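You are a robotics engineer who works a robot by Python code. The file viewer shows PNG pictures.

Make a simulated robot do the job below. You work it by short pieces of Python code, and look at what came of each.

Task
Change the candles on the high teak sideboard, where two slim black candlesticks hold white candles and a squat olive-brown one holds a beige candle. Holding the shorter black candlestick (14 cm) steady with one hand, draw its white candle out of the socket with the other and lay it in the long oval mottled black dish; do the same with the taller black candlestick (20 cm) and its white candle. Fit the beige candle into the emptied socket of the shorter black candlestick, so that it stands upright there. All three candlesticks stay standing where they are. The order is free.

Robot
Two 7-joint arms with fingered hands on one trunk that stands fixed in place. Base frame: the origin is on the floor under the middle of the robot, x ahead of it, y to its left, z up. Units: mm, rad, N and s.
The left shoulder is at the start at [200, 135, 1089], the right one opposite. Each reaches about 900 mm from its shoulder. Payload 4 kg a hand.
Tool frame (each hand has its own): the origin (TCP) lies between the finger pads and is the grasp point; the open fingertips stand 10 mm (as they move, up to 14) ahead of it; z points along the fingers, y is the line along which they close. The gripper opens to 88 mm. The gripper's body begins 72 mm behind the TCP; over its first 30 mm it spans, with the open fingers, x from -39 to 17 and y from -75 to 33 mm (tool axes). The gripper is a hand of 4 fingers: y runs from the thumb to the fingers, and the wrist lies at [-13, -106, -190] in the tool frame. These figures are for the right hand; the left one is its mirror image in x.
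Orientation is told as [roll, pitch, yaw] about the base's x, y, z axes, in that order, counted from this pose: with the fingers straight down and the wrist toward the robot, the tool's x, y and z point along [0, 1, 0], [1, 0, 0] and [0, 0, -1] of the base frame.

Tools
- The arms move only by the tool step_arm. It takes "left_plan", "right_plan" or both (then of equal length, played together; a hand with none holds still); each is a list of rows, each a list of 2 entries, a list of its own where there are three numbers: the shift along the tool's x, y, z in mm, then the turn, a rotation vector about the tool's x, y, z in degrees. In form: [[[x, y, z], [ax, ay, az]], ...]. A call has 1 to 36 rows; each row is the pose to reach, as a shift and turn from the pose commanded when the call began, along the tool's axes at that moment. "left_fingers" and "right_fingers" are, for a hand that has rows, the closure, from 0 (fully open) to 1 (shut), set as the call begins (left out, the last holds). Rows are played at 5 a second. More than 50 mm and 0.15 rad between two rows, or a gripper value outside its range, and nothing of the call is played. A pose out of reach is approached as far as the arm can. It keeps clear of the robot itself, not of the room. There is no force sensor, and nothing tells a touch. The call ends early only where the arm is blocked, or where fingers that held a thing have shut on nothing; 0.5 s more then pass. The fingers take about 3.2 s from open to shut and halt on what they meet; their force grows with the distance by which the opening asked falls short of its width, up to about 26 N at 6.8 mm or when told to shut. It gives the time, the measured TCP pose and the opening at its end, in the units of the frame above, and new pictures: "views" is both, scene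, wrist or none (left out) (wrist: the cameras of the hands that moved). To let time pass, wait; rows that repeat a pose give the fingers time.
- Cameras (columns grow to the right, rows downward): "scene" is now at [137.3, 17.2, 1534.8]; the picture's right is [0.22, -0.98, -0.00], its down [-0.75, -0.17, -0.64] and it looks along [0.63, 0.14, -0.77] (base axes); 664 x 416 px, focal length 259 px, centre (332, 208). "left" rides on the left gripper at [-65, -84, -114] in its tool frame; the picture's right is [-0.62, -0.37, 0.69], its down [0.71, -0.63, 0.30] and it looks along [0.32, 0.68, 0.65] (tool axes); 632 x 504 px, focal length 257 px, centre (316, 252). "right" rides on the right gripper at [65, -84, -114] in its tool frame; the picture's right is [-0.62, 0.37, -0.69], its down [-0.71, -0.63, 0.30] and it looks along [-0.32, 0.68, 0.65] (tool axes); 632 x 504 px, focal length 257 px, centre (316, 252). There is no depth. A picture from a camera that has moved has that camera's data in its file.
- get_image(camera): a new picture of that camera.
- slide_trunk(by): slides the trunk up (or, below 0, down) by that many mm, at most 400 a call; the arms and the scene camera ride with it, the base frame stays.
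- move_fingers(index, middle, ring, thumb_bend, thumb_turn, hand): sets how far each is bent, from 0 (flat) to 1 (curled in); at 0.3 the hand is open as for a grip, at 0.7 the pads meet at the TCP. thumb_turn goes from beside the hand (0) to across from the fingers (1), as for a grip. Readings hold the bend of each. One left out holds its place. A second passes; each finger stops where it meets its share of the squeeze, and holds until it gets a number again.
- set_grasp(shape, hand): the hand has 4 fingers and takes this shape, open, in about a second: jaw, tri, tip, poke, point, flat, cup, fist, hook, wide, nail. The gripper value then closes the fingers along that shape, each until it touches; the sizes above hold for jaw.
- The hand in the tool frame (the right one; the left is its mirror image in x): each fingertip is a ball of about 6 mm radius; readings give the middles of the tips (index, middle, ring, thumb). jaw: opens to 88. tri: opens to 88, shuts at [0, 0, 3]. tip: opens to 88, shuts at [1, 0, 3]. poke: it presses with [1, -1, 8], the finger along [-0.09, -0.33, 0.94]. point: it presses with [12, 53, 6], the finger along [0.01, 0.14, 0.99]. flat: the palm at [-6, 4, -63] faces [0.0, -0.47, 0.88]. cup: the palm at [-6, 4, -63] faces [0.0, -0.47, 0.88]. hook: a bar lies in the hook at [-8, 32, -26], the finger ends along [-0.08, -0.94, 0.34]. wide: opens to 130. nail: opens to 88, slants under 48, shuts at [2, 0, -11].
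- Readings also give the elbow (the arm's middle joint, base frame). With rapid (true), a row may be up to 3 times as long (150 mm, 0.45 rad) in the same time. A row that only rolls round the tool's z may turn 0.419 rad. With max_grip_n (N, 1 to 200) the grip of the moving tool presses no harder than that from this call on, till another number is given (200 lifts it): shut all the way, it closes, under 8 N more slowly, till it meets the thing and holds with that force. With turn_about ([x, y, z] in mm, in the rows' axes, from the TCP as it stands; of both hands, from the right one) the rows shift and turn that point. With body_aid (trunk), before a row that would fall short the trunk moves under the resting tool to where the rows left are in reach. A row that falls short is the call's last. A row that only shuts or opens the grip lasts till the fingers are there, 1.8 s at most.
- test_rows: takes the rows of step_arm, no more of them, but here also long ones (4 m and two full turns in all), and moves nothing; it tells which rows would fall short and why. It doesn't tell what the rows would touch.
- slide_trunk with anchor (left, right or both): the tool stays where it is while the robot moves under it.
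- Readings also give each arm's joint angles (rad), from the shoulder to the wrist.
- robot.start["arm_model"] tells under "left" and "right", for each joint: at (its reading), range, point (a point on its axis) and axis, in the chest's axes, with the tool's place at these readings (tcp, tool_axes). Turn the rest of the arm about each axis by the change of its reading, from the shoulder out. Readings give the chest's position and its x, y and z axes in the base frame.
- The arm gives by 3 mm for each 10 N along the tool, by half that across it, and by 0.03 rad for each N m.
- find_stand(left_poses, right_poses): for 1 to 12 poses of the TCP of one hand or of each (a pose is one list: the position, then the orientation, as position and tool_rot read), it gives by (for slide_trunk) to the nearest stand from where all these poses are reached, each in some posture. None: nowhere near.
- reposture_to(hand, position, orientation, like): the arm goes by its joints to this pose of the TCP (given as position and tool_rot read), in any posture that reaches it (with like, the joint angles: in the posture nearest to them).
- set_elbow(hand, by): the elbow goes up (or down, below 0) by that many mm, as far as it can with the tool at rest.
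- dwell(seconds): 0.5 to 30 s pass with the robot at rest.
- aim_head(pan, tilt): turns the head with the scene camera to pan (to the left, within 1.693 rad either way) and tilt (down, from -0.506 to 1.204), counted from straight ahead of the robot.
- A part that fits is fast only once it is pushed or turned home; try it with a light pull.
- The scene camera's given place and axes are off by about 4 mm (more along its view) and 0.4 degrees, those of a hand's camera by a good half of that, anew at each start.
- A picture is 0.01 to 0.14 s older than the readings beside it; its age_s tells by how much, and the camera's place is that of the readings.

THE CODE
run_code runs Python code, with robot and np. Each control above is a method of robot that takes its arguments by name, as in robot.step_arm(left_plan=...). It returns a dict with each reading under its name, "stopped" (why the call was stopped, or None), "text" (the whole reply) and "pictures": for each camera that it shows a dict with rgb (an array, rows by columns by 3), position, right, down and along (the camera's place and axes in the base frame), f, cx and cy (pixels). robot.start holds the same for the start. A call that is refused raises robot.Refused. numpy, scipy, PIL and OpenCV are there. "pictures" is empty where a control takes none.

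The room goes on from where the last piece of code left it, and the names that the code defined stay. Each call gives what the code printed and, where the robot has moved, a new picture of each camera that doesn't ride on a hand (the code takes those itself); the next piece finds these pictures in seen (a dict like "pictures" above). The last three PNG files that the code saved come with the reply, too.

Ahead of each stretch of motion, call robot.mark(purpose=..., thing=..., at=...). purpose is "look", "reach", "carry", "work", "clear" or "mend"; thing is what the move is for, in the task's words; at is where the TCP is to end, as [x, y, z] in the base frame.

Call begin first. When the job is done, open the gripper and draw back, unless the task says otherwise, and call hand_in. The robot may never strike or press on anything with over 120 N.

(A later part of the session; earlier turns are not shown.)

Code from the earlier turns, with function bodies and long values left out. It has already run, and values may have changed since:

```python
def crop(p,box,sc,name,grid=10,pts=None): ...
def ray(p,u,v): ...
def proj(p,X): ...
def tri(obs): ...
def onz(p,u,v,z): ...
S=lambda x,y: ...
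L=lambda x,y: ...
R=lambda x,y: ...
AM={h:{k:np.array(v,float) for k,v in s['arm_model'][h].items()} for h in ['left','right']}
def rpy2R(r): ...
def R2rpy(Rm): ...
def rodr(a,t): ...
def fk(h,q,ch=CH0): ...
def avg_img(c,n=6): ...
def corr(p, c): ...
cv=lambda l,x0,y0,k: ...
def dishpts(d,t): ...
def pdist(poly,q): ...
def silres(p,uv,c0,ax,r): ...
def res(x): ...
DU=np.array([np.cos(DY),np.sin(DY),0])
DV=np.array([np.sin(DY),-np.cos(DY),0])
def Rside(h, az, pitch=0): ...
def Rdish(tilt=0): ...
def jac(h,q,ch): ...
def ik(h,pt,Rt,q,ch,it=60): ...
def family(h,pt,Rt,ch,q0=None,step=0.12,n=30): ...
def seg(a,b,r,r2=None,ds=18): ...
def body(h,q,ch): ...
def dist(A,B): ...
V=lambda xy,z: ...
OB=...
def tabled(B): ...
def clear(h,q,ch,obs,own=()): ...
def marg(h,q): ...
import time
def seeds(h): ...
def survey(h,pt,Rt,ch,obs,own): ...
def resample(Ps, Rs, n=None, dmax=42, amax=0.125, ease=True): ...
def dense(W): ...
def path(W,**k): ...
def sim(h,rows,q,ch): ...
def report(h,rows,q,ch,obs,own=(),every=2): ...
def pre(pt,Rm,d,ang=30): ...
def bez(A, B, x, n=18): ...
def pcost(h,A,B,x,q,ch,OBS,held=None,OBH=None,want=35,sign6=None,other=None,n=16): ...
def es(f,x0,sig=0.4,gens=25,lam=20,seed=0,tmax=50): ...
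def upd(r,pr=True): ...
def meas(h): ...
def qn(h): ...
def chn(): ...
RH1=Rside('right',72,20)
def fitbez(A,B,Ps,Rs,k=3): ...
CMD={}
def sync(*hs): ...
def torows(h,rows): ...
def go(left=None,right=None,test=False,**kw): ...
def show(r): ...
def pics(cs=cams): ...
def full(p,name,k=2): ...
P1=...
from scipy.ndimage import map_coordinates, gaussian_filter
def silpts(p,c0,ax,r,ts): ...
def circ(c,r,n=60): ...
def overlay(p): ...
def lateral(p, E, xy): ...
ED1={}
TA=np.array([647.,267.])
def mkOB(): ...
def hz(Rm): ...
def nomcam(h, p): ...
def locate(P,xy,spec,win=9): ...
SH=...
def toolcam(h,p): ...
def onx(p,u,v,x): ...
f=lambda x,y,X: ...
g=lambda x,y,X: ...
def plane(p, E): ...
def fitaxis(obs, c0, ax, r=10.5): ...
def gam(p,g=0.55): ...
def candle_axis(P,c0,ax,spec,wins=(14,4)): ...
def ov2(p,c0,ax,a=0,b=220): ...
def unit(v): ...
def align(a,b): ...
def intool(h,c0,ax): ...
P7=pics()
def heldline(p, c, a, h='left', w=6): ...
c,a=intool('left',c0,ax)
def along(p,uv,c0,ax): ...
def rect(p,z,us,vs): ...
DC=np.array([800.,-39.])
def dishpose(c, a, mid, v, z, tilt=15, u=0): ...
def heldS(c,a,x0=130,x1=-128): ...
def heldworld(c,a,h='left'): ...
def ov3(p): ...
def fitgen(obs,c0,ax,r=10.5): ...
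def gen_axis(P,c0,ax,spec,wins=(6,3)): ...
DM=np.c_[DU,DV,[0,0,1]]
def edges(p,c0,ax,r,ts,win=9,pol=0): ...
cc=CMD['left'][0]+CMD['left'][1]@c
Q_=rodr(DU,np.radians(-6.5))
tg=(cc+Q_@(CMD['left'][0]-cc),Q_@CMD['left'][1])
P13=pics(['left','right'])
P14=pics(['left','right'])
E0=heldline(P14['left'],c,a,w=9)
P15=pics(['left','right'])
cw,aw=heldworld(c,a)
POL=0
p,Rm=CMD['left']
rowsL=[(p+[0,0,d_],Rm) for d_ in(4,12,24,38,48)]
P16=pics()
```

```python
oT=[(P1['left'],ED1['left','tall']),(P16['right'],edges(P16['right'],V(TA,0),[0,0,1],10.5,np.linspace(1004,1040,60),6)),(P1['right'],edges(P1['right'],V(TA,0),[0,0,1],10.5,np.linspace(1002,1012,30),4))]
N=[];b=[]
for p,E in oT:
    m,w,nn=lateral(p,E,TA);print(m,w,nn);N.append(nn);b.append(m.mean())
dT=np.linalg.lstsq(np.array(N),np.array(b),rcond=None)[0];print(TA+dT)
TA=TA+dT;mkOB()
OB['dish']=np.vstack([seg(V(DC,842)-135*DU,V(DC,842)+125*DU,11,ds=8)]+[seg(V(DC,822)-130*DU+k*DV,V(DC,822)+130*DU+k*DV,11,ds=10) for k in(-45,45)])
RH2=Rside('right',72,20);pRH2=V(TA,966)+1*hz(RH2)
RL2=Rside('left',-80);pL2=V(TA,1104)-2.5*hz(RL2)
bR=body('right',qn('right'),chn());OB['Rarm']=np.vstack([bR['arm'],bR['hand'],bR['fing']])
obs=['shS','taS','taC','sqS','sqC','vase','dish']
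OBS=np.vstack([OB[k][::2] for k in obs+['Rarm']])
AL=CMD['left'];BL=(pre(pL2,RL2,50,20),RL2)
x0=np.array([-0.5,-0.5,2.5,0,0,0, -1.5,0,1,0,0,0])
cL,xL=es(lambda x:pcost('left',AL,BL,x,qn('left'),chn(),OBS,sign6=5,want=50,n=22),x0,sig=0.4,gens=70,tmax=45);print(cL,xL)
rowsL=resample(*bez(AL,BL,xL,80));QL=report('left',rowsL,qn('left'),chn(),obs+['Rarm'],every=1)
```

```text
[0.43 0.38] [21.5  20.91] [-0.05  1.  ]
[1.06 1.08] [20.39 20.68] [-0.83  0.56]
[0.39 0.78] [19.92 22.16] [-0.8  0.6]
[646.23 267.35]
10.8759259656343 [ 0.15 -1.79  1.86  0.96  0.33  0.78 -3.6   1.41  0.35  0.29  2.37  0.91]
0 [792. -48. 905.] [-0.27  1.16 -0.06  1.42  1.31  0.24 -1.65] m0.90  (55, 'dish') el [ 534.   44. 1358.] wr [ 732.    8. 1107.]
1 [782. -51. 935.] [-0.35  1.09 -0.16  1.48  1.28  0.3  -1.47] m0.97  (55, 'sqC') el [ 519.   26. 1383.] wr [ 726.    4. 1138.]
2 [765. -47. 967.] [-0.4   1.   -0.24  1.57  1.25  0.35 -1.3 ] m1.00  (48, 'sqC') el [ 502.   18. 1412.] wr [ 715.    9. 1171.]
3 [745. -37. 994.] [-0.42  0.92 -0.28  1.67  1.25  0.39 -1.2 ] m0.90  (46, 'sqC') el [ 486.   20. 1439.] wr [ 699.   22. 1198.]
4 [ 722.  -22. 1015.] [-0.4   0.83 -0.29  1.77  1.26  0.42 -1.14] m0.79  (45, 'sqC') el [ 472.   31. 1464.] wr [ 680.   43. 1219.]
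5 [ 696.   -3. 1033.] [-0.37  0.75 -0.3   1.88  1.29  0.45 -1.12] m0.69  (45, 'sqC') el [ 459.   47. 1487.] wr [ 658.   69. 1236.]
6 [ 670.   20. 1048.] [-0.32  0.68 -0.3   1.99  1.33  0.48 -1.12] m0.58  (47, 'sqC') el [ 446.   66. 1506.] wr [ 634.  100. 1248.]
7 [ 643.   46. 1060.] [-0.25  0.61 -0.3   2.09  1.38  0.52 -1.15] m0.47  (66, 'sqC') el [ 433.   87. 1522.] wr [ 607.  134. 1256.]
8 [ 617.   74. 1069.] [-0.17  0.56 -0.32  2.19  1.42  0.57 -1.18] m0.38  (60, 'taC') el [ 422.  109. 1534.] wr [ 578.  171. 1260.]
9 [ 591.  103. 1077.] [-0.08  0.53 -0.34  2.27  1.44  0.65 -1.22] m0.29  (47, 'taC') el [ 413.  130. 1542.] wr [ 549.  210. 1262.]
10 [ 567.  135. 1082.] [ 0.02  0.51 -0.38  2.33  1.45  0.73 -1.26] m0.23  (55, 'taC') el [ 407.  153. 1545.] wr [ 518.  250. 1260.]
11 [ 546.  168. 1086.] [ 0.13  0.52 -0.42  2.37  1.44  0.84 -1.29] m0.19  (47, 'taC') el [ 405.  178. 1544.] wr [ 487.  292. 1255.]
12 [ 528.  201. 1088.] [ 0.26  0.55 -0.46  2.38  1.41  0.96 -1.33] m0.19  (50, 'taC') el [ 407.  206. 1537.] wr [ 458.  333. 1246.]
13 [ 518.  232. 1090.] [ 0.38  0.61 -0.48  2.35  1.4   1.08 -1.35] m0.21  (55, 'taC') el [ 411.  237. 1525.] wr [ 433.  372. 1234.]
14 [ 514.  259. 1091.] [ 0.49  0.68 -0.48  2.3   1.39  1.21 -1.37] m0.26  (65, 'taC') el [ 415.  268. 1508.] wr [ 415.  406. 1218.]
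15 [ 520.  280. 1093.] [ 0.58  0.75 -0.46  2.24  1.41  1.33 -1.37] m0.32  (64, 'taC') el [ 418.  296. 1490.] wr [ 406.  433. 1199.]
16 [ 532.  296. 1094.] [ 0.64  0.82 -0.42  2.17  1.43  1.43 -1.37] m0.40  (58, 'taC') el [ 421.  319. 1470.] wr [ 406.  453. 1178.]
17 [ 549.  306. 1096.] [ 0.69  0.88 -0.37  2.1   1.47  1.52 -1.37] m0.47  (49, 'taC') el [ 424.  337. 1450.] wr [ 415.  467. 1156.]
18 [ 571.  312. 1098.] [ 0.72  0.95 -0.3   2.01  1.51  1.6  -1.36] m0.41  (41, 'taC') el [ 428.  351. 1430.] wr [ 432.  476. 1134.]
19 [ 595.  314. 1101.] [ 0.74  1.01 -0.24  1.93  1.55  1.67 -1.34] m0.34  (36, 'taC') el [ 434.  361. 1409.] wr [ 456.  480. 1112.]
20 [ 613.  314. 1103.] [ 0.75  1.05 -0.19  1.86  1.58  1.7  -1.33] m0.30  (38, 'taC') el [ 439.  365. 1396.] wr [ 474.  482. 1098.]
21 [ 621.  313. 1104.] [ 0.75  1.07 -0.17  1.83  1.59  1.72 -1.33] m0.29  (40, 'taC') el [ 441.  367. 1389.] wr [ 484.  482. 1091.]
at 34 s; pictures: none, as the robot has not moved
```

```python
AR=CMD['right'];BR=(pre(pRH2,RH2,50,15),RH2)
W=[AR,(AR[0]+[-2,0,50],RH1),(AR[0]+[0,22,84],RH1),(np.array([608,175,992.]),RH2),BR]
rr=path(W,dmax=26);print(len(rr))
nL=len(rowsL);dl=nL+1-len(rr)
rowsL=resample(*bez(AL,BL,xL,80),n=nL+1);rowsR=[AR]*dl+rr
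QR=report('right',rr,qn('right'),chn(),obs,every=1)
def both(rowsL,rowsR):
    QL,_=sim('left',rowsL,qn('left'),chn());QR,_=sim('right',rowsR,qn('right'),chn())
    print('arm-arm',[round(dist(np.vstack(list(body('left',a_,chn()).values())),np.vstack(list(body('right',b_,chn()).values())))) for a_,b_ in zip(QL,QR)])
both(rowsL+[(pL2,RL2)],rowsR+[(pRH2,RH2)])
report('right',[(pRH2,RH2)],QR[-1],chn(),obs,['taS'])
go(rowsL+[(pL2,RL2),(pL2+[0,0,45],RL2)],rowsR+[(pRH2,RH2)]*2,test=True)
```

```text
10
0 [588.  99. 918.] [ 0.5   1.73  0.66  2.22 -0.6  -1.32  0.3 ] m0.33  (17, 'shS') el [ 520. -284. 1163.] wr [431. -42. 971.]
1 [587.  99. 938.] [ 0.51  1.69  0.68  2.27 -0.57 -1.33  0.28] m0.29  (22, 'shS') el [ 522. -288. 1177.] wr [430. -42. 991.]
2 [586. 100. 964.] [ 0.52  1.64  0.72  2.33 -0.52 -1.34  0.27] m0.23  (28, 'shS') el [ 524. -291. 1196.] wr [ 429.  -41. 1017.]
3 [587. 111. 986.] [ 0.5   1.6   0.78  2.37 -0.44 -1.35  0.24] m0.20  (36, 'shS') el [ 529. -284. 1210.] wr [ 430.  -30. 1039.]
4 [592. 134. 992.] [ 0.44  1.61  0.83  2.34 -0.38 -1.37  0.22] m0.22  (41, 'shS') el [ 537. -264. 1209.] wr [ 435.   -7. 1045.]
5 [602. 158. 992.] [ 0.39  1.62  0.87  2.29 -0.33 -1.36  0.21] m0.28  (35, 'shS') el [ 544. -244. 1206.] wr [ 445.   17. 1045.]
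6 [610. 182. 992.] [ 0.33  1.64  0.91  2.23 -0.29 -1.35  0.2 ] m0.34  (37, 'shS') el [ 550. -223. 1202.] wr [ 453.   41. 1045.]
7 [616. 206. 988.] [ 0.27  1.66  0.94  2.16 -0.26 -1.35  0.2 ] m0.40  (26, 'sqC') el [ 554. -201. 1196.] wr [ 459.   65. 1041.]
8 [619. 222. 984.] [ 0.23  1.67  0.96  2.12 -0.24 -1.34  0.19] m0.39  (17, 'sqC') el [ 555. -186. 1191.] wr [ 462.   81. 1037.]
9 [620. 229. 983.] [ 0.21  1.68  0.97  2.1  -0.23 -1.34  0.19] m0.38  (13, 'sqC') el [ 556. -179. 1188.] wr [ 463.   88. 1036.]
arm-arm [121, 119, 112, 105, 100, 99, 104, 108, 94, 89, 95, 111, 133, 140, 140, 140, 140, 140, 140, 140, 128, 117, 113, 52]
0 [647. 268. 966.] [ 0.12  1.71  1.    1.92 -0.21 -1.26  0.2 ] m0.34  (-10, 'sqC') el [ 556. -145. 1177.] wr [ 489.  127. 1019.]
every row is in reach
at 34 s; pictures: scene
```

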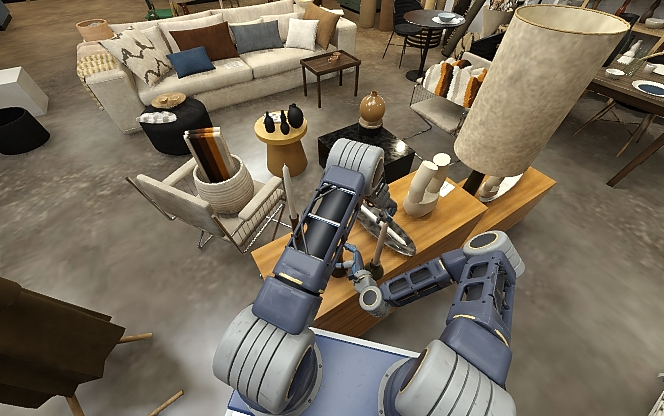

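```python
qL2,_=ik('left',pL2,RL2,QL[-1],chn());OB['Larm']=np.vstack(list(body('left',qL2,chn()).values()))
for az in(45,55,65):
    RH2=Rside('right',az,20);pRH2=V(TA,966)+1*hz(RH2);BR=(pre(pRH2,RH2,50,15),RH2)
    W=[AR,(AR[0]+[-2,0,50],RH1),(AR[0]+[0,22,84],RH1),BR]
    Q,_=sim('right',path(W,dmax=26)+[(pRH2,RH2)],qn('right'),chn());print(az,'natural',Q[-1],fk('right',Q[-1],chn())[2][3].round(),clear('right',Q[-1],chn(),obs,['taS']))
    for q in family('right',pRH2,RH2,chn(),Q[-1],step=0.35,n=6):
        print('   ',q,fk('right',q,chn())[2][3].round(),clear('right',q,chn(),['sqC','shS']),clear('right',q,chn(),['Larm']))
for q in family('right',*AR,chn(),qn('right'),step=0.3,n=6):
        print('now',q,fk('right',q,chn())[2][3].round(),clear('right',q,chn(),['sqC']))
```

```text
45 natural [-0.06  1.91  1.2   1.8  -0.07 -1.78  0.12] [ 534.  -79. 1116.] (8, 'sqC')
    [-0.82  1.24  0.17  1.8   0.81 -1.34  1.16] [ 437.  128. 1329.] (79, 'shS') (41, 'Larm')
    [-0.65  1.29  0.38  1.8   0.7  -1.46  1.02] [ 476.   91. 1315.] (79, 'shS') (49, 'Larm')
    [-0.49  1.37  0.57  1.8   0.58 -1.58  0.87] [ 508.   53. 1290.] (79, 'shS') (49, 'Larm')
    [-0.35  1.48  0.75  1.8   0.43 -1.67  0.7 ] [ 531.   14. 1255.] (79, 'shS') (49, 'Larm')
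    [-0.24  1.6   0.91  1.8   0.27 -1.74  0.52] [ 544.  -22. 1213.] (51, 'sqC') (49, 'Larm')
    [-0.14  1.75  1.06  1.8   0.1  -1.78  0.32] [ 545.  -54. 1166.] (13, 'sqC') (49, 'Larm')
    [-0.06  1.91  1.2   1.8  -0.07 -1.78  0.12] [ 534.  -79. 1116.] (8, 'sqC') (49, 'Larm')
55 natural [ 0.01  1.84  1.12  1.87 -0.11 -1.6   0.14] [ 545. -107. 1136.] (1, 'sqC')
    [-0.84  1.22  0.06  1.87  0.6  -1.28  1.28] [ 434.  128. 1336.] (77, 'shS') (40, 'Larm')
    [-0.66  1.25  0.26  1.87  0.51 -1.38  1.11] [ 474.   90. 1327.] (77, 'shS') (49, 'Larm')
    [-0.49  1.31  0.46  1.87  0.41 -1.47  0.94] [ 508.   48. 1308.] (77, 'shS') (49, 'Larm')
    [-0.33  1.41  0.65  1.87  0.3  -1.54  0.75] [ 534.    4. 1277.] (77, 'shS') (49, 'Larm')
    [-0.2   1.53  0.82  1.87  0.17 -1.59  0.55] [ 550.  -38. 1237.] (52, 'sqC') (49, 'Larm')
    [-0.08  1.68  0.98  1.87  0.03 -1.61  0.35] [ 554.  -75. 1189.] (12, 'sqC') (49, 'Larm')
    [ 0.01  1.84  1.12  1.87 -0.11 -1.6   0.14] [ 545. -107. 1136.] (1, 'sqC') (49, 'Larm')
    [ 0.09  2.02  1.26  1.87 -0.25 -1.56 -0.07] [ 523. -129. 1081.] (19, 'sqC') (49, 'Larm')
65 natural [ 0.08  1.77  1.04  1.91 -0.16 -1.4   0.17] [ 552. -131. 1160.] (-8, 'sqC')
    [-0.85  1.22 -0.05  1.91  0.36 -1.26  1.4 ] [ 434.  128. 1338.] (58, 'shS') (42, 'Larm')
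    [-0.67  1.23  0.15  1.91  0.3  -1.33  1.21] [ 474.   87. 1335.] (58, 'shS') (50, 'Larm')
    [-0.49  1.27  0.36  1.91  0.22 -1.38  1.01] [ 509.   42. 1321.] (58, 'shS') (50, 'Larm')
    [-0.32  1.35  0.55  1.91  0.13 -1.41  0.81] [ 536.   -5. 1296.] (58, 'shS') (50, 'Larm')
    [-0.17  1.46  0.73  1.91  0.04 -1.43  0.6 ] [ 553.  -51. 1259.] (47, 'sqC') (50, 'Larm')
    [-0.03  1.6   0.89  1.91 -0.06 -1.43  0.39] [ 559.  -94. 1213.] (8, 'sqC') (50, 'Larm')
    [ 0.08  1.77  1.04  1.91 -0.16 -1.4   0.17] [ 552. -131. 1160.] (-8, 'sqC') (50, 'Larm')
    [ 0.17  1.95  1.19  1.91 -0.25 -1.36 -0.06] [ 532. -158. 1102.] (10, 'sqC') (50, 'Larm')
now [-0.48  1.43 -0.07  2.19 -0.13 -1.78  1.36] [ 524.   29. 1261.] (31, 'sqC')
now [-0.31  1.43  0.06  2.19 -0.24 -1.74  1.18] [ 545.  -22. 1261.] (29, 'sqC')
now [-0.14  1.45  0.19  2.19 -0.34 -1.69  1.01] [ 559.  -76. 1255.] (22, 'sqC')
now [ 0.02  1.49  0.31  2.19 -0.43 -1.62  0.83] [ 563. -132. 1240.] (31, 'sqC')
now [ 0.19  1.56  0.43  2.19 -0.51 -1.53  0.66] [ 559. -186. 1219.] (31, 'sqC')
now [ 0.35  1.64  0.55  2.19 -0.57 -1.43  0.49] [ 544. -238. 1190.] (31, 'sqC')
now [ 0.5   1.75  0.65  2.19 -0.62 -1.32  0.31] [ 519. -283. 1156.] (31, 'sqC')
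now [ 0.65  1.87  0.73  2.19 -0.65 -1.19  0.14] [ 485. -318. 1117.] (31, 'sqC')
now [ 0.79  1.99  0.8   2.19 -0.66 -1.07 -0.04] [ 444. -342. 1076.] (31, 'sqC')
at 34 s; pictures: none, as the robot has not moved
```

```python
RH2=Rside('right',62,20);pRH2=V(TA,966)+1*hz(RH2);BR=(pre(pRH2,RH2,50,10),RH2)
W=[AR,(AR[0]+[-2,0,50],RH1),(AR[0]+[0,22,84],RH1),(np.array([600,175,992.]),Rside('right',67,20)),BR]
rr=path(W,dmax=26)
qt,_=ik('right',*AR,np.array([0.,1.48,0.29,2.19,-0.41,-1.63,0.86]),chn())
Q=report('right',rr+[(pRH2,RH2)],qt,chn(),obs,every=2)
if clear('right',Q[-1],chn(),['sqC'])[0]>45:
    robot.mark(purpose='reach',thing='taller black candlestick',at=pRH2.tolist())
    r=robot.set_elbow(hand='right',by=90);upd(r,False);show(r)
    Q=report('right',rr+[(pRH2,RH2)],qn('right'),chn(),obs,every=2);print(clear('right',Q[-1],chn(),['sqC']))
    rowsR=[AR]*(len(rowsL)-len(rr))+rr
    both(rowsL+[(pL2,RL2)],rowsR+[(pRH2,RH2)])
```

```text
0 [588.  99. 917.] [-0.    1.46  0.3   2.21 -0.41 -1.64  0.86] m0.35  (17, 'shS') el [ 563. -123. 1252.] wr [431. -42. 970.]
2 [586.  99. 958.] [ 0.01  1.35  0.33  2.32 -0.38 -1.63  0.85] m0.25  (27, 'shS') el [ 561. -128. 1292.] wr [ 429.  -42. 1011.]
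4 [589. 124. 992.] [-0.01  1.26  0.41  2.36 -0.28 -1.59  0.84] m0.20  (40, 'shS') el [ 554. -116. 1326.] wr [ 431.  -17. 1045.]
6 [598. 168. 992.] [-0.09  1.29  0.52  2.28 -0.08 -1.6   0.8 ] m0.28  (35, 'shS') el [ 553.  -83. 1316.] wr [ 431.   39. 1045.]
8 [611. 211. 988.] [-0.18  1.33  0.61  2.16  0.07 -1.59  0.76] m0.41  (44, 'shS') el [ 549.  -52. 1303.] wr [ 435.   95. 1041.]
10 [617. 231. 983.] [-0.21  1.36  0.64  2.09  0.13 -1.58  0.74] m0.43  (35, 'taS') el [ 547.  -37. 1295.] wr [ 438.  120. 1036.]
11 [647. 268. 966.] [-0.26  1.41  0.65  1.9   0.15 -1.46  0.72] m0.54  (20, 'taS') el [ 543.  -19. 1278.] wr [ 467.  157. 1019.]
t 35.4 stopped None chest [202.1, 0.3, 1247.6]
left [796.2 -46.1 890.2] err [ 1.42 -1.11  0.43] rot [-0.03 -0.37 -0.13] gap 56.4 bend [0.45, 0.44, 0.44, 0.44, 0.99] 
   q [-0.21  1.19  0.02  1.41  1.34  0.2  -1.79] el [540.1, 61.2, 1349.0] 
   tips [[-4.6, 33.7, 2.3], [9.3, 34.2, 2.6], [23.1, 34.6, 0.6], [0.2, -34.9, 2.4]]
right [586.2  99.2 905.6] err [-2.23  0.05 -2.4 ] rot [-0.08 -0.1   0.18] gap 81.3 bend [0.32, 0.32, 0.32, 0.33, 0.98] 
   q [-0.03  1.49  0.28  2.19 -0.41 -1.65  0.87] el [562.4, -118.3, 1242.9] 
   tips [[5.0, 48.5, 3.3], [-9.1, 48.4, 2.9], [-22.4, 47.6, 0.1], [-0.1, -47.9, 2.4]]
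0 [588.  99. 917.] [-0.02  1.46  0.28  2.21 -0.4  -1.64  0.87] m0.35  (17, 'shS') el [ 563. -117. 1254.] wr [431. -42. 970.]
2 [586.  99. 958.] [-0.01  1.35  0.31  2.32 -0.37 -1.64  0.87] m0.25  (27, 'shS') el [ 560. -121. 1294.] wr [ 429.  -42. 1011.]
4 [589. 124. 992.] [-0.03  1.25  0.39  2.36 -0.27 -1.6   0.86] m0.20  (40, 'shS') el [ 554. -110. 1328.] wr [ 431.  -17. 1045.]
6 [598. 168. 992.] [-0.11  1.28  0.51  2.28 -0.07 -1.6   0.82] m0.28  (35, 'shS') el [ 552.  -78. 1319.] wr [ 431.   39. 1045.]
8 [611. 211. 988.] [-0.19  1.32  0.59  2.16  0.08 -1.59  0.78] m0.41  (44, 'shS') el [ 548.  -47. 1307.] wr [ 435.   95. 1041.]
10 [617. 231. 983.] [-0.23  1.35  0.62  2.09  0.14 -1.58  0.76] m0.43  (35, 'taS') el [ 545.  -33. 1298.] wr [ 438.  120. 1036.]
11 [647. 268. 966.] [-0.28  1.4   0.63  1.9   0.16 -1.46  0.73] m0.55  (20, 'taS') el [ 542.  -15. 1281.] wr [ 467.  157. 1019.]
(80, 'sqC')
arm-arm [54, 43, 43, 52, 47, 44, 48, 63, 88, 89, 95, 111, 128, 140, 140, 140, 140, 140, 129, 124, 111, 102, 99, 49]
at 35 s; pictures: scene
```

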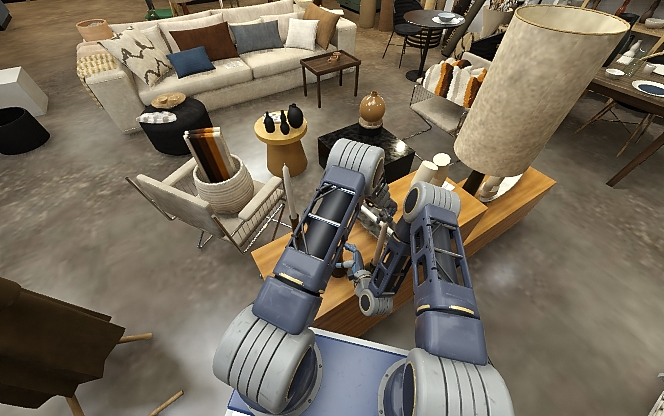

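```python
if go(rowsL,rowsR,test=True):
    robot.mark(purpose='reach',thing='taller black candlestick and its white candle',at=pRH2.tolist())
    r=go(rowsL,rowsR)
    P17=pics()
    def ovc(p,xy,z0,z1): return np.vstack(silpts(p,V(xy,0),[0,0,1],10.5,np.arange(z0,z1,5))+[proj(p,circ(V(xy,z0),17))])
    crop(P17['left'],(0,0,632,504),2,'a.png',grid=20,pts=ovc(P17['left'],TA,999,1200))
    crop(P17['right'],(0,0,632,504),2,'b.png',grid=20,pts=ovc(P17['right'],TA,999,1200))
    print(locate(P17,TA,[('left',1075,1160),('right',1015,1100)],6))
    print(locate({h:nomcam(h,P17[h]) for h in AM},TA,[('left',1075,1160),('right',1015,1100)],6))
```

```text
every row is in reach
t 40.5 stopped None chest [201.3, -0.3, 1250.1]
  >> left joints allow a turn about the tool's z of: [2.094, -2.618]
  >> right joints allow a turn about the tool's z of: [3.491, -3.491]
left [ 621.5  313.2 1104.1] err [0.7  0.08 0.1 ] rot [-0.21 -0.5   0.2 ] gap 56.4 bend [0.45, 0.44, 0.44, 0.44, 0.99] 
   q [ 0.76  1.07 -0.16  1.83  1.59  1.72 -1.33] el [438.8, 368.0, 1390.4] 
   tips [[-4.6, 33.7, 2.3], [9.3, 34.2, 2.6], [23.1, 34.6, 0.6], [0.2, -34.9, 2.4]]
right [615.6 233.3 981. ] err [-1.71  1.84 -1.84] rot [-0.12 -0.13  0.27] gap 81.3 bend [0.32, 0.32, 0.32, 0.33, 0.98] 
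   q [-0.24  1.35  0.62  2.09  0.14 -1.58  0.77] el [543.5, -30.8, 1298.0] 
   tips [[5.0, 48.5, 3.3], [-9.1, 48.4, 2.9], [-22.4, 47.6, 0.1], [-0.1, -47.9, 2.4]]
left [-1.24 -1.29] [20.63 20.26] [0.72 0.69]
right [-1.16 -0.79] [20.95 20.71] [-0.5   0.87]
[645.8  265.98]
left [-2.63 -2.57] [20.56 20.06] [0.72 0.69]
right [0.37 0.58] [20.98 21.05] [-0.5   0.87]
[643.56 266.37]
at 40 s; pictures: scene, a.png, b.png
```

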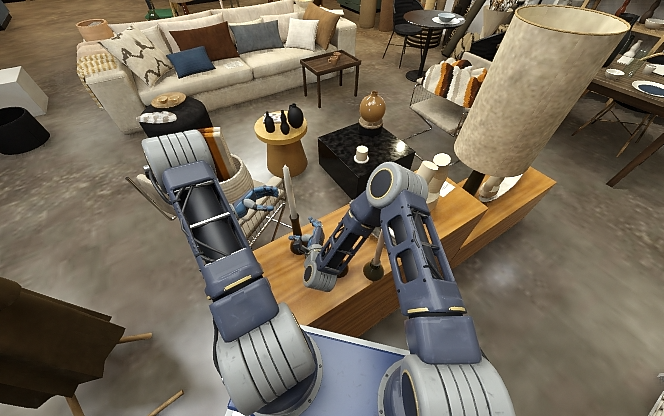

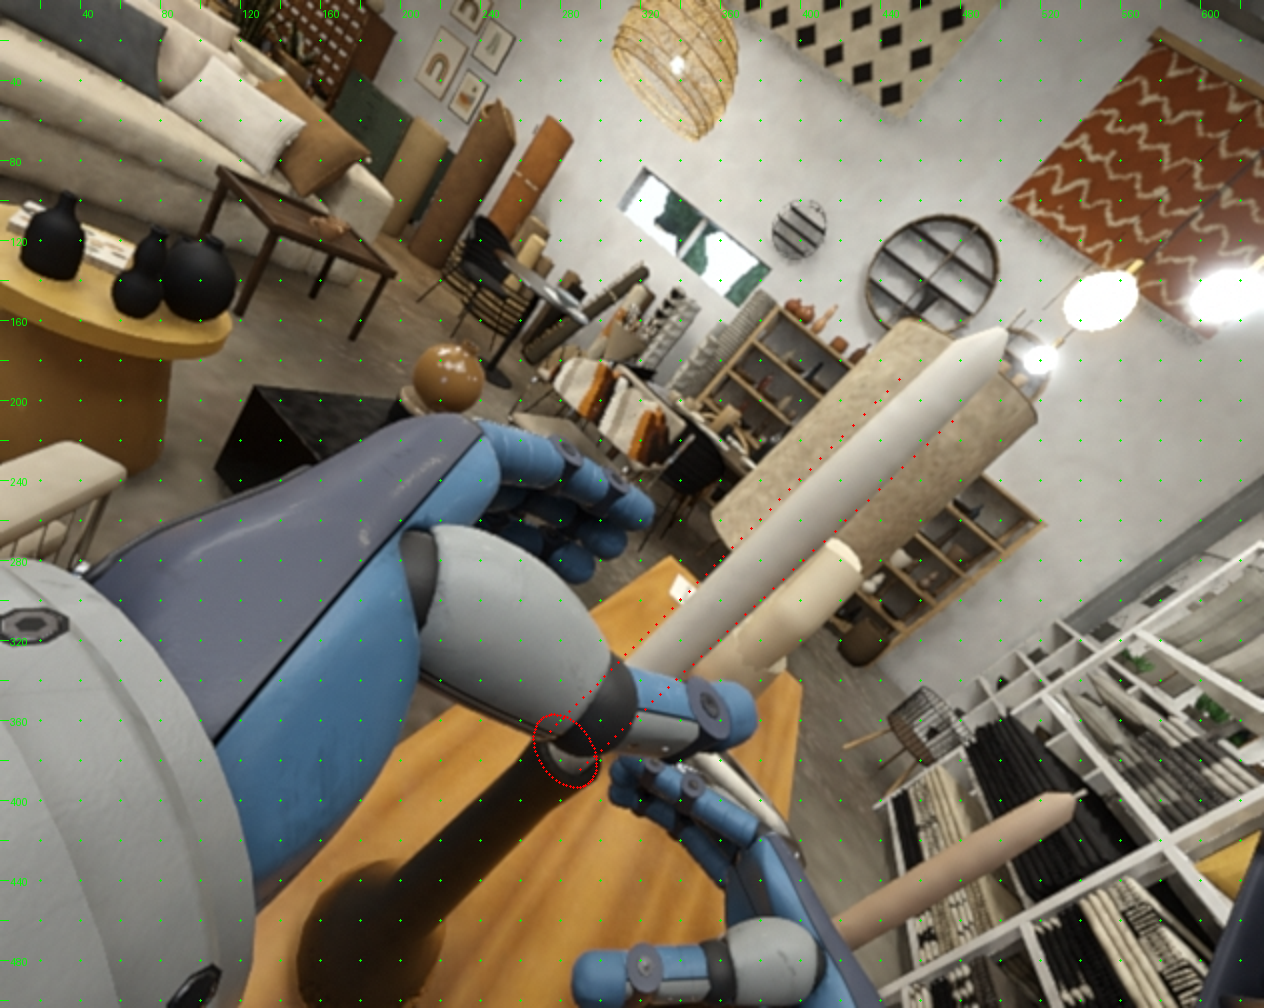

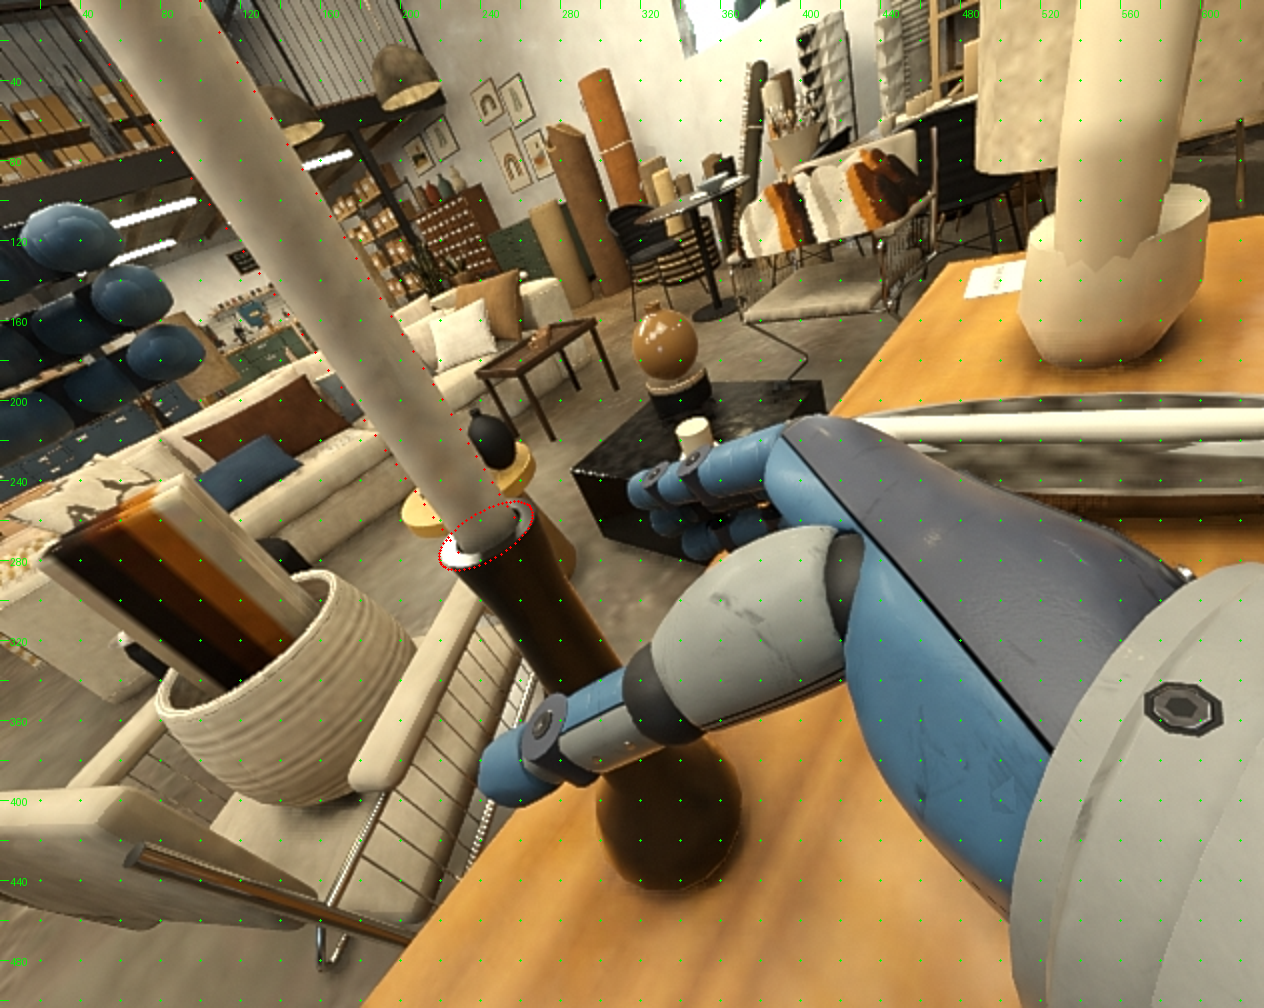

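```python
def camtcp(h,p):
    q=toolcam(h,p);Mt=np.c_[q['right'],q['down'],q['along']];Mw=np.c_[p['right'],p['down'],p['along']];Rm=Mw@Mt.T
    return p['position']-Rm@q['position']
for h in AM: print(h,'cam-derived minus cmd',camtcp(h,P17[h])-CMD[h][0])
TA=np.array([645.5,266.3]);mkOB()
CMD['right']=(CMD['right'][0]+[-1.2,0.4,-1.4],CMD['right'][1]);CMD['left']=(CMD['left'][0]+[0.7,0,0.5],CMD['left'][1])
pRH2=V(TA,965)+0*hz(RH2)+0.5*RH2[:,1];pL2=V(TA,1103)-2.5*hz(RL2)
rowsR=path([CMD['right'],(pre(pRH2,RH2,24,2),RH2),(pRH2,RH2)],n=6)
rowsL=path([CMD['left'],(pre(pL2,RL2,24,3),RL2),(pL2,RL2)],n=6)
robot.mark(purpose='reach',thing='taller black candlestick and its white candle',at=pRH2.tolist())
r=go(rowsL,rowsR,left_fingers=0.58,right_fingers=0.52)
P18=pics()
crop(P18['left'],(160,100,560,500),2,'a.png',grid=20,pts=ovc(P18['left'],TA,999,1200))
crop(P18['right'],(0,0,472,450),2,'b.png',grid=20,pts=ovc(P18['right'],TA,999,1200))
c0,ax=candle_axis(P18,V(TA,999),np.array([0,0,1.]),[('left',125,165),('left',14,45),('right',15,65)],wins=(6,4))
for h in AM: intool(h,c0,ax);print(h,'cam-derived minus cmd',camtcp(h,P18[h])-CMD[h][0])
```

```text
left cam-derived minus cmd [1.51 0.65 0.72]
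right cam-derived minus cmd [ 0.35  1.29 -2.26]
t 42.2 stopped None chest [202.9, 0.6, 1246.8]
  >> left joints allow a turn about the tool's z of: [2.269, -2.793]
  >> right joints allow a turn about the tool's z of: [3.491, -3.491]
left [ 644.9  269.2 1101.3] err [-0.17  0.44 -1.7 ] rot [-0.1  -0.48  0.2 ] gap 37.4 bend [0.53, 0.53, 0.53, 0.53, 1.0] 
   q [ 0.67  1.05 -0.13  1.89  1.68  1.67 -1.37] el [456.0, 344.9, 1394.8] 
   tips [[-4.9, 24.7, 2.4], [9.2, 24.2, 3.0], [22.5, 24.3, -0.5], [0.4, -25.1, 1.9]]
right [644.4 268.5 964.2] err [-1.54  2.43 -0.8 ] rot [-0.12 -0.13  0.27] gap 41.6 bend [0.51, 0.51, 0.51, 0.52, 1.0] 
   q [-0.28  1.4   0.62  1.91  0.15 -1.47  0.74] el [542.0, -15.3, 1281.6] 
   tips [[5.5, 26.9, 2.9], [-8.9, 27.0, 2.8], [-22.9, 26.8, 0.3], [0.1, -27.8, 2.4]]
axis [647.37 266.28 999.  ] [ -0.07   0.02 100.  ] r 10.48 [ 0.1  -0.21  0.28 -0.28 -0.02 -0.02  0.21 -0.34  0.1   0.03  0.05  0.09 -0.01]
in tool [0.   1.84 3.27] [-100.      0.73    0.28]
left cam-derived minus cmd [ 1.4   1.7  -1.73]
in tool [ 0.    3.68 -0.62] [ 93.94   0.23 -34.28]
right cam-derived minus cmd [ 0.04  1.8  -1.6 ]
at 42 s; pictures: scene, a.png, b.png
```

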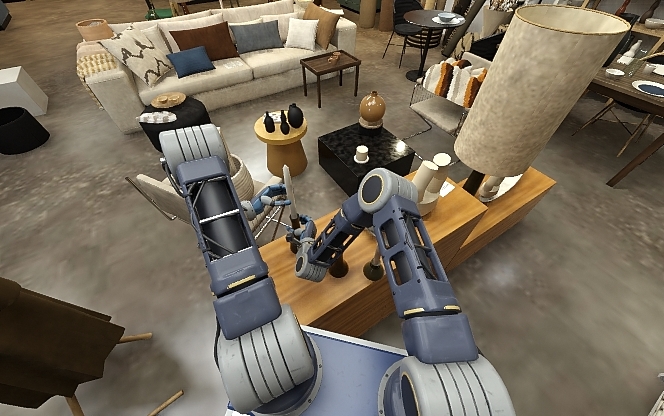

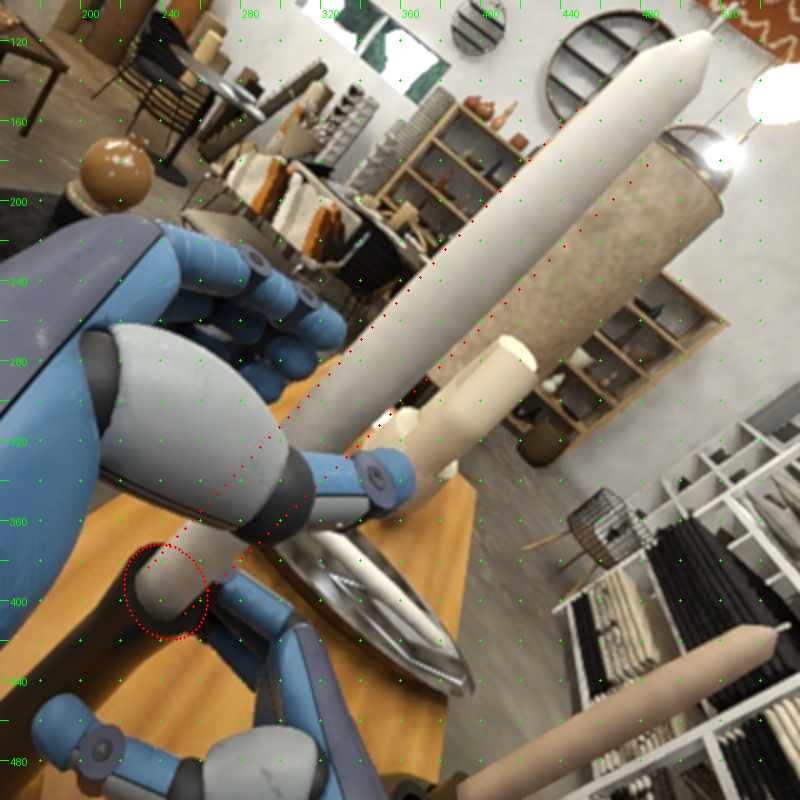

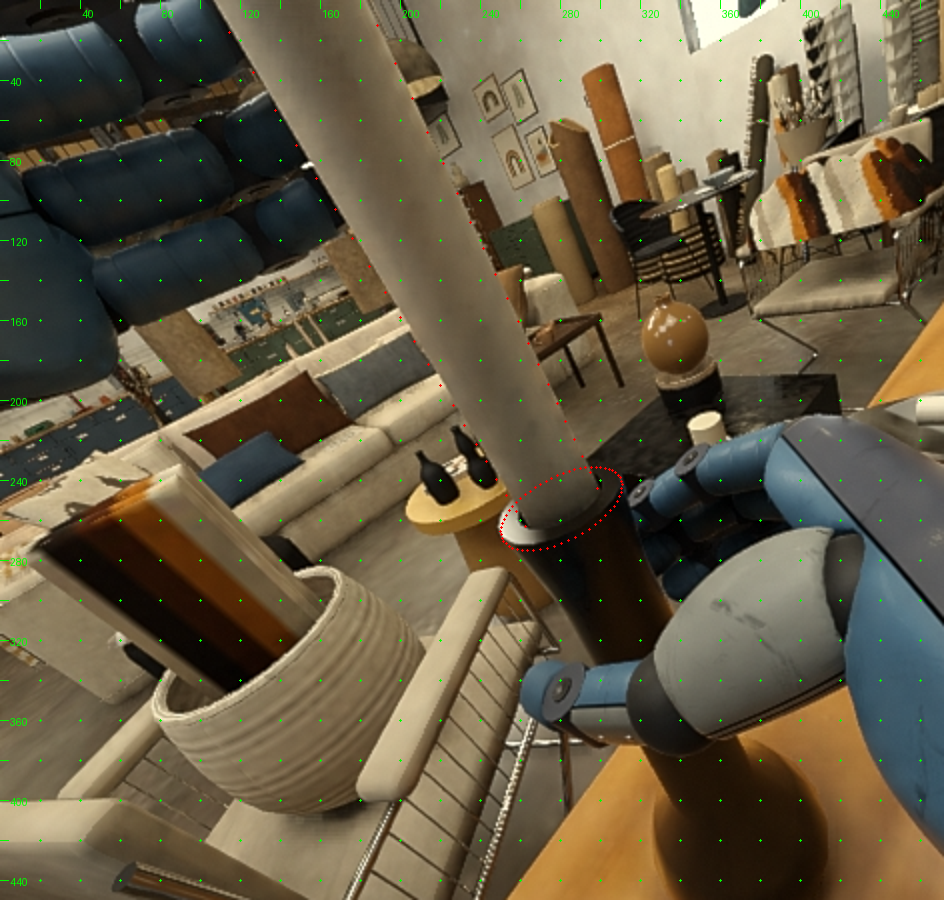

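```python
pRH2=CMD['right'][0]+3.8*RH2[:,1]
robot.mark(purpose='work',thing='taller black candlestick (hold steady)',at=pRH2.tolist())
r=go(right=[(pRH2,RH2)]*4,right_fingers=1,max_grip_n=14)
time.sleep(1.5)
P19=pics()
c0,ax=candle_axis(P19,c0,ax,[('left',125,165),('left',14,45),('right',15,65)],wins=(8,4))
for h in AM: intool(h,c0,ax)
def intool_cam(h,p,c0,ax):
    q=toolcam(h,p);Rm=np.c_[p['right'],p['down'],p['along']]@np.c_[q['right'],q['down'],q['along']].T
    pp=camtcp(h,p);a=Rm.T@unit(ax);c=Rm.T@(c0-pp);c=c-a*c[0]/a[0];print('in tool (cam)',c,a*100);return c,a
intool_cam('left',P19['left'],c0,ax)
print('ref held');intool_cam('left',P7['left'],np.array([585.77,98.98,941]),np.array([0.0005,.1926,1]))
crop(P19['left'],(160,100,560,500),2,'a.png',grid=20,pts=ov2(P19['left'],c0,ax))
crop(P19['right'],(0,0,472,500),2,'b.png',grid=20,pts=ov2(P19['right'],c0,ax))
```

```text
t 43.5 stopped None chest [203.0, 0.6, 1246.8]
  >> right joints allow a turn about the tool's z of: [3.491, -3.665]
left [ 644.8  269.3 1101.3] err [-0.27  0.54 -1.7 ] rot [-0.1  -0.48  0.2 ] gap 37.4 bend [0.53, 0.53, 0.53, 0.53, 1.0] 
   q [ 0.67  1.05 -0.13  1.89  1.68  1.67 -1.37] el [456.0, 344.9, 1394.8] 
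   tips [[-4.9, 24.7, 2.4], [9.2, 24.2, 3.0], [22.5, 24.3, -0.5], [0.4, -25.1, 1.9]]
right [649.  264.4 964.2] err [-0.3   0.12 -0.8 ] rot [-0.12 -0.13  0.27] gap 26.8 bend [0.62, 0.59, 0.63, 0.55, 1.0] 
   q [-0.27  1.39  0.62  1.91  0.15 -1.46  0.74] el [541.7, -16.4, 1283.3] 
   tips [[5.1, 14.5, 3.2], [-8.2, 17.6, 2.9], [-22.6, 13.2, 1.5], [0.6, -24.3, 2.4]]
axis [647.12 266.15 999.  ] [ -0.58   0.49 100.  ] r 10.56 [ 0.15 -0.16  0.3  -0.26  0.05 -0.08  0.1  -0.18  0.04 -0.01  0.01  0.02  0.02]
in tool [0.   1.24 2.91] [-100.      0.32   -0.27]
in tool [ 0.   -2.22  0.66] [ 94.    -0.44 -34.11]
in tool (cam) [ 0.   -0.61  3.86] [-100.      0.13   -0.18]
ref held
in tool (cam) [ 0.   -1.26  2.12] [-100.01    1.01    0.02]
at 43 s; pictures: scene, a.png, b.png
```

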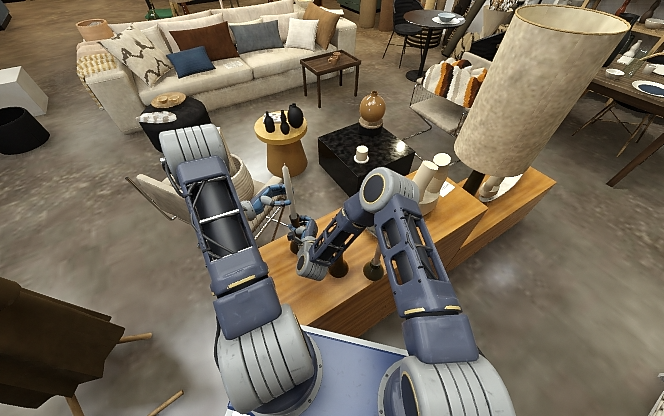

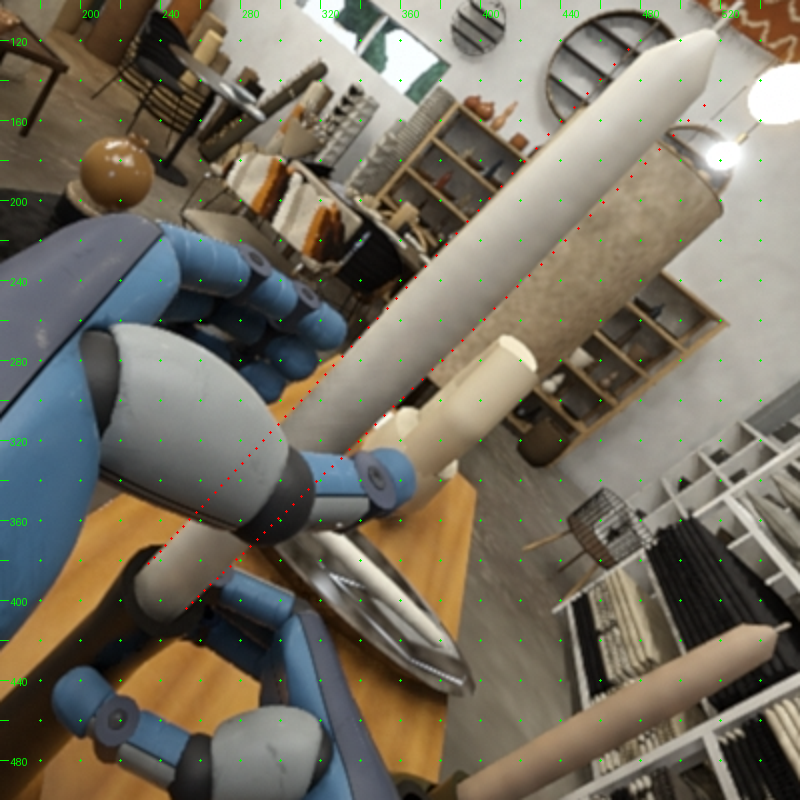

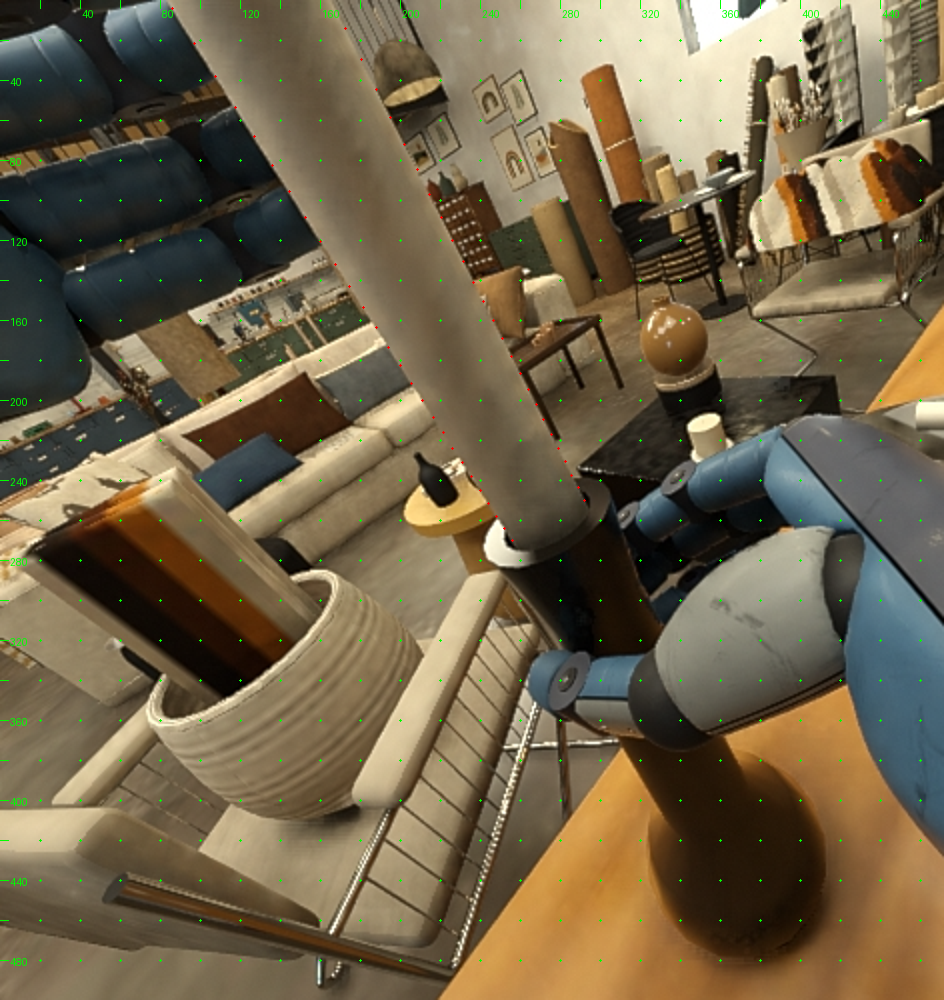

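```python
r=go(left=[CMD['left']],right=[CMD['right']],left_fingers=0.68,right_fingers=1)
P19=pics()
c0,ax=candle_axis(P19,c0,ax,[('left',125,165),('left',14,45),('right',15,65)],wins=(8,4))
for h in AM: intool(h,c0,ax)
intool_cam('left',P19['left'],c0,ax)
crop(P19['left'],(160,100,560,500),2,'a.png',grid=20,pts=ov2(P19['left'],c0,ax))
crop(P19['right'],(0,0,472,500),2,'b.png',grid=20,pts=ov2(P19['right'],c0,ax))
```

```text
t 44.6 stopped None chest [202.9, 0.6, 1246.8]
  >> left joints allow a turn about the tool's z of: [2.269, -2.793]
  >> right joints allow a turn about the tool's z of: [3.491, -3.665]
left [ 644.8  269.4 1101.3] err [-0.27  0.64 -1.7 ] rot [-0.1  -0.48  0.2 ] gap 28.8 bend [0.57, 0.57, 0.57, 0.57, 1.0] 
   q [ 0.67  1.05 -0.13  1.89  1.68  1.67 -1.37] el [456.0, 344.9, 1394.8] 
   tips [[-4.7, 19.9, 2.9], [9.0, 20.2, 2.6], [22.7, 20.1, -0.1], [-0.6, -19.8, 1.8]]
right [648.7 264.9 964.2] err [-0.6   0.62 -0.8 ] rot [-0.3  -0.1   0.27] gap 23.0 bend [0.63, 0.6, 0.63, 0.56, 1.0] 
   q [-0.28  1.39  0.62  1.91  0.15 -1.46  0.74] el [540.8, -17.3, 1282.6] 
   tips [[5.3, 12.4, 2.6], [-8.4, 17.3, 2.9], [-23.2, 14.9, 0.4], [-0.2, -22.1, 1.7]]
axis [647.23 265.23 999.  ] [  0.07   0.23 100.  ] r 10.76 [ 0.31  0.25  0.88 -0.07 -0.2   0.04 -0.16 -0.3  -0.36  0.02 -0.15 -0.23  0.08]
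in tool [0.   1.76 4.32] [-100.      0.91    0.11]
in tool [ 0.   -1.44 -0.51] [ 93.92   0.35 -34.33]
in tool (cam) [ 0.   -0.08  5.16] [-100.      0.72    0.19]
at 45 s; pictures: scene, a.png, b.png
```

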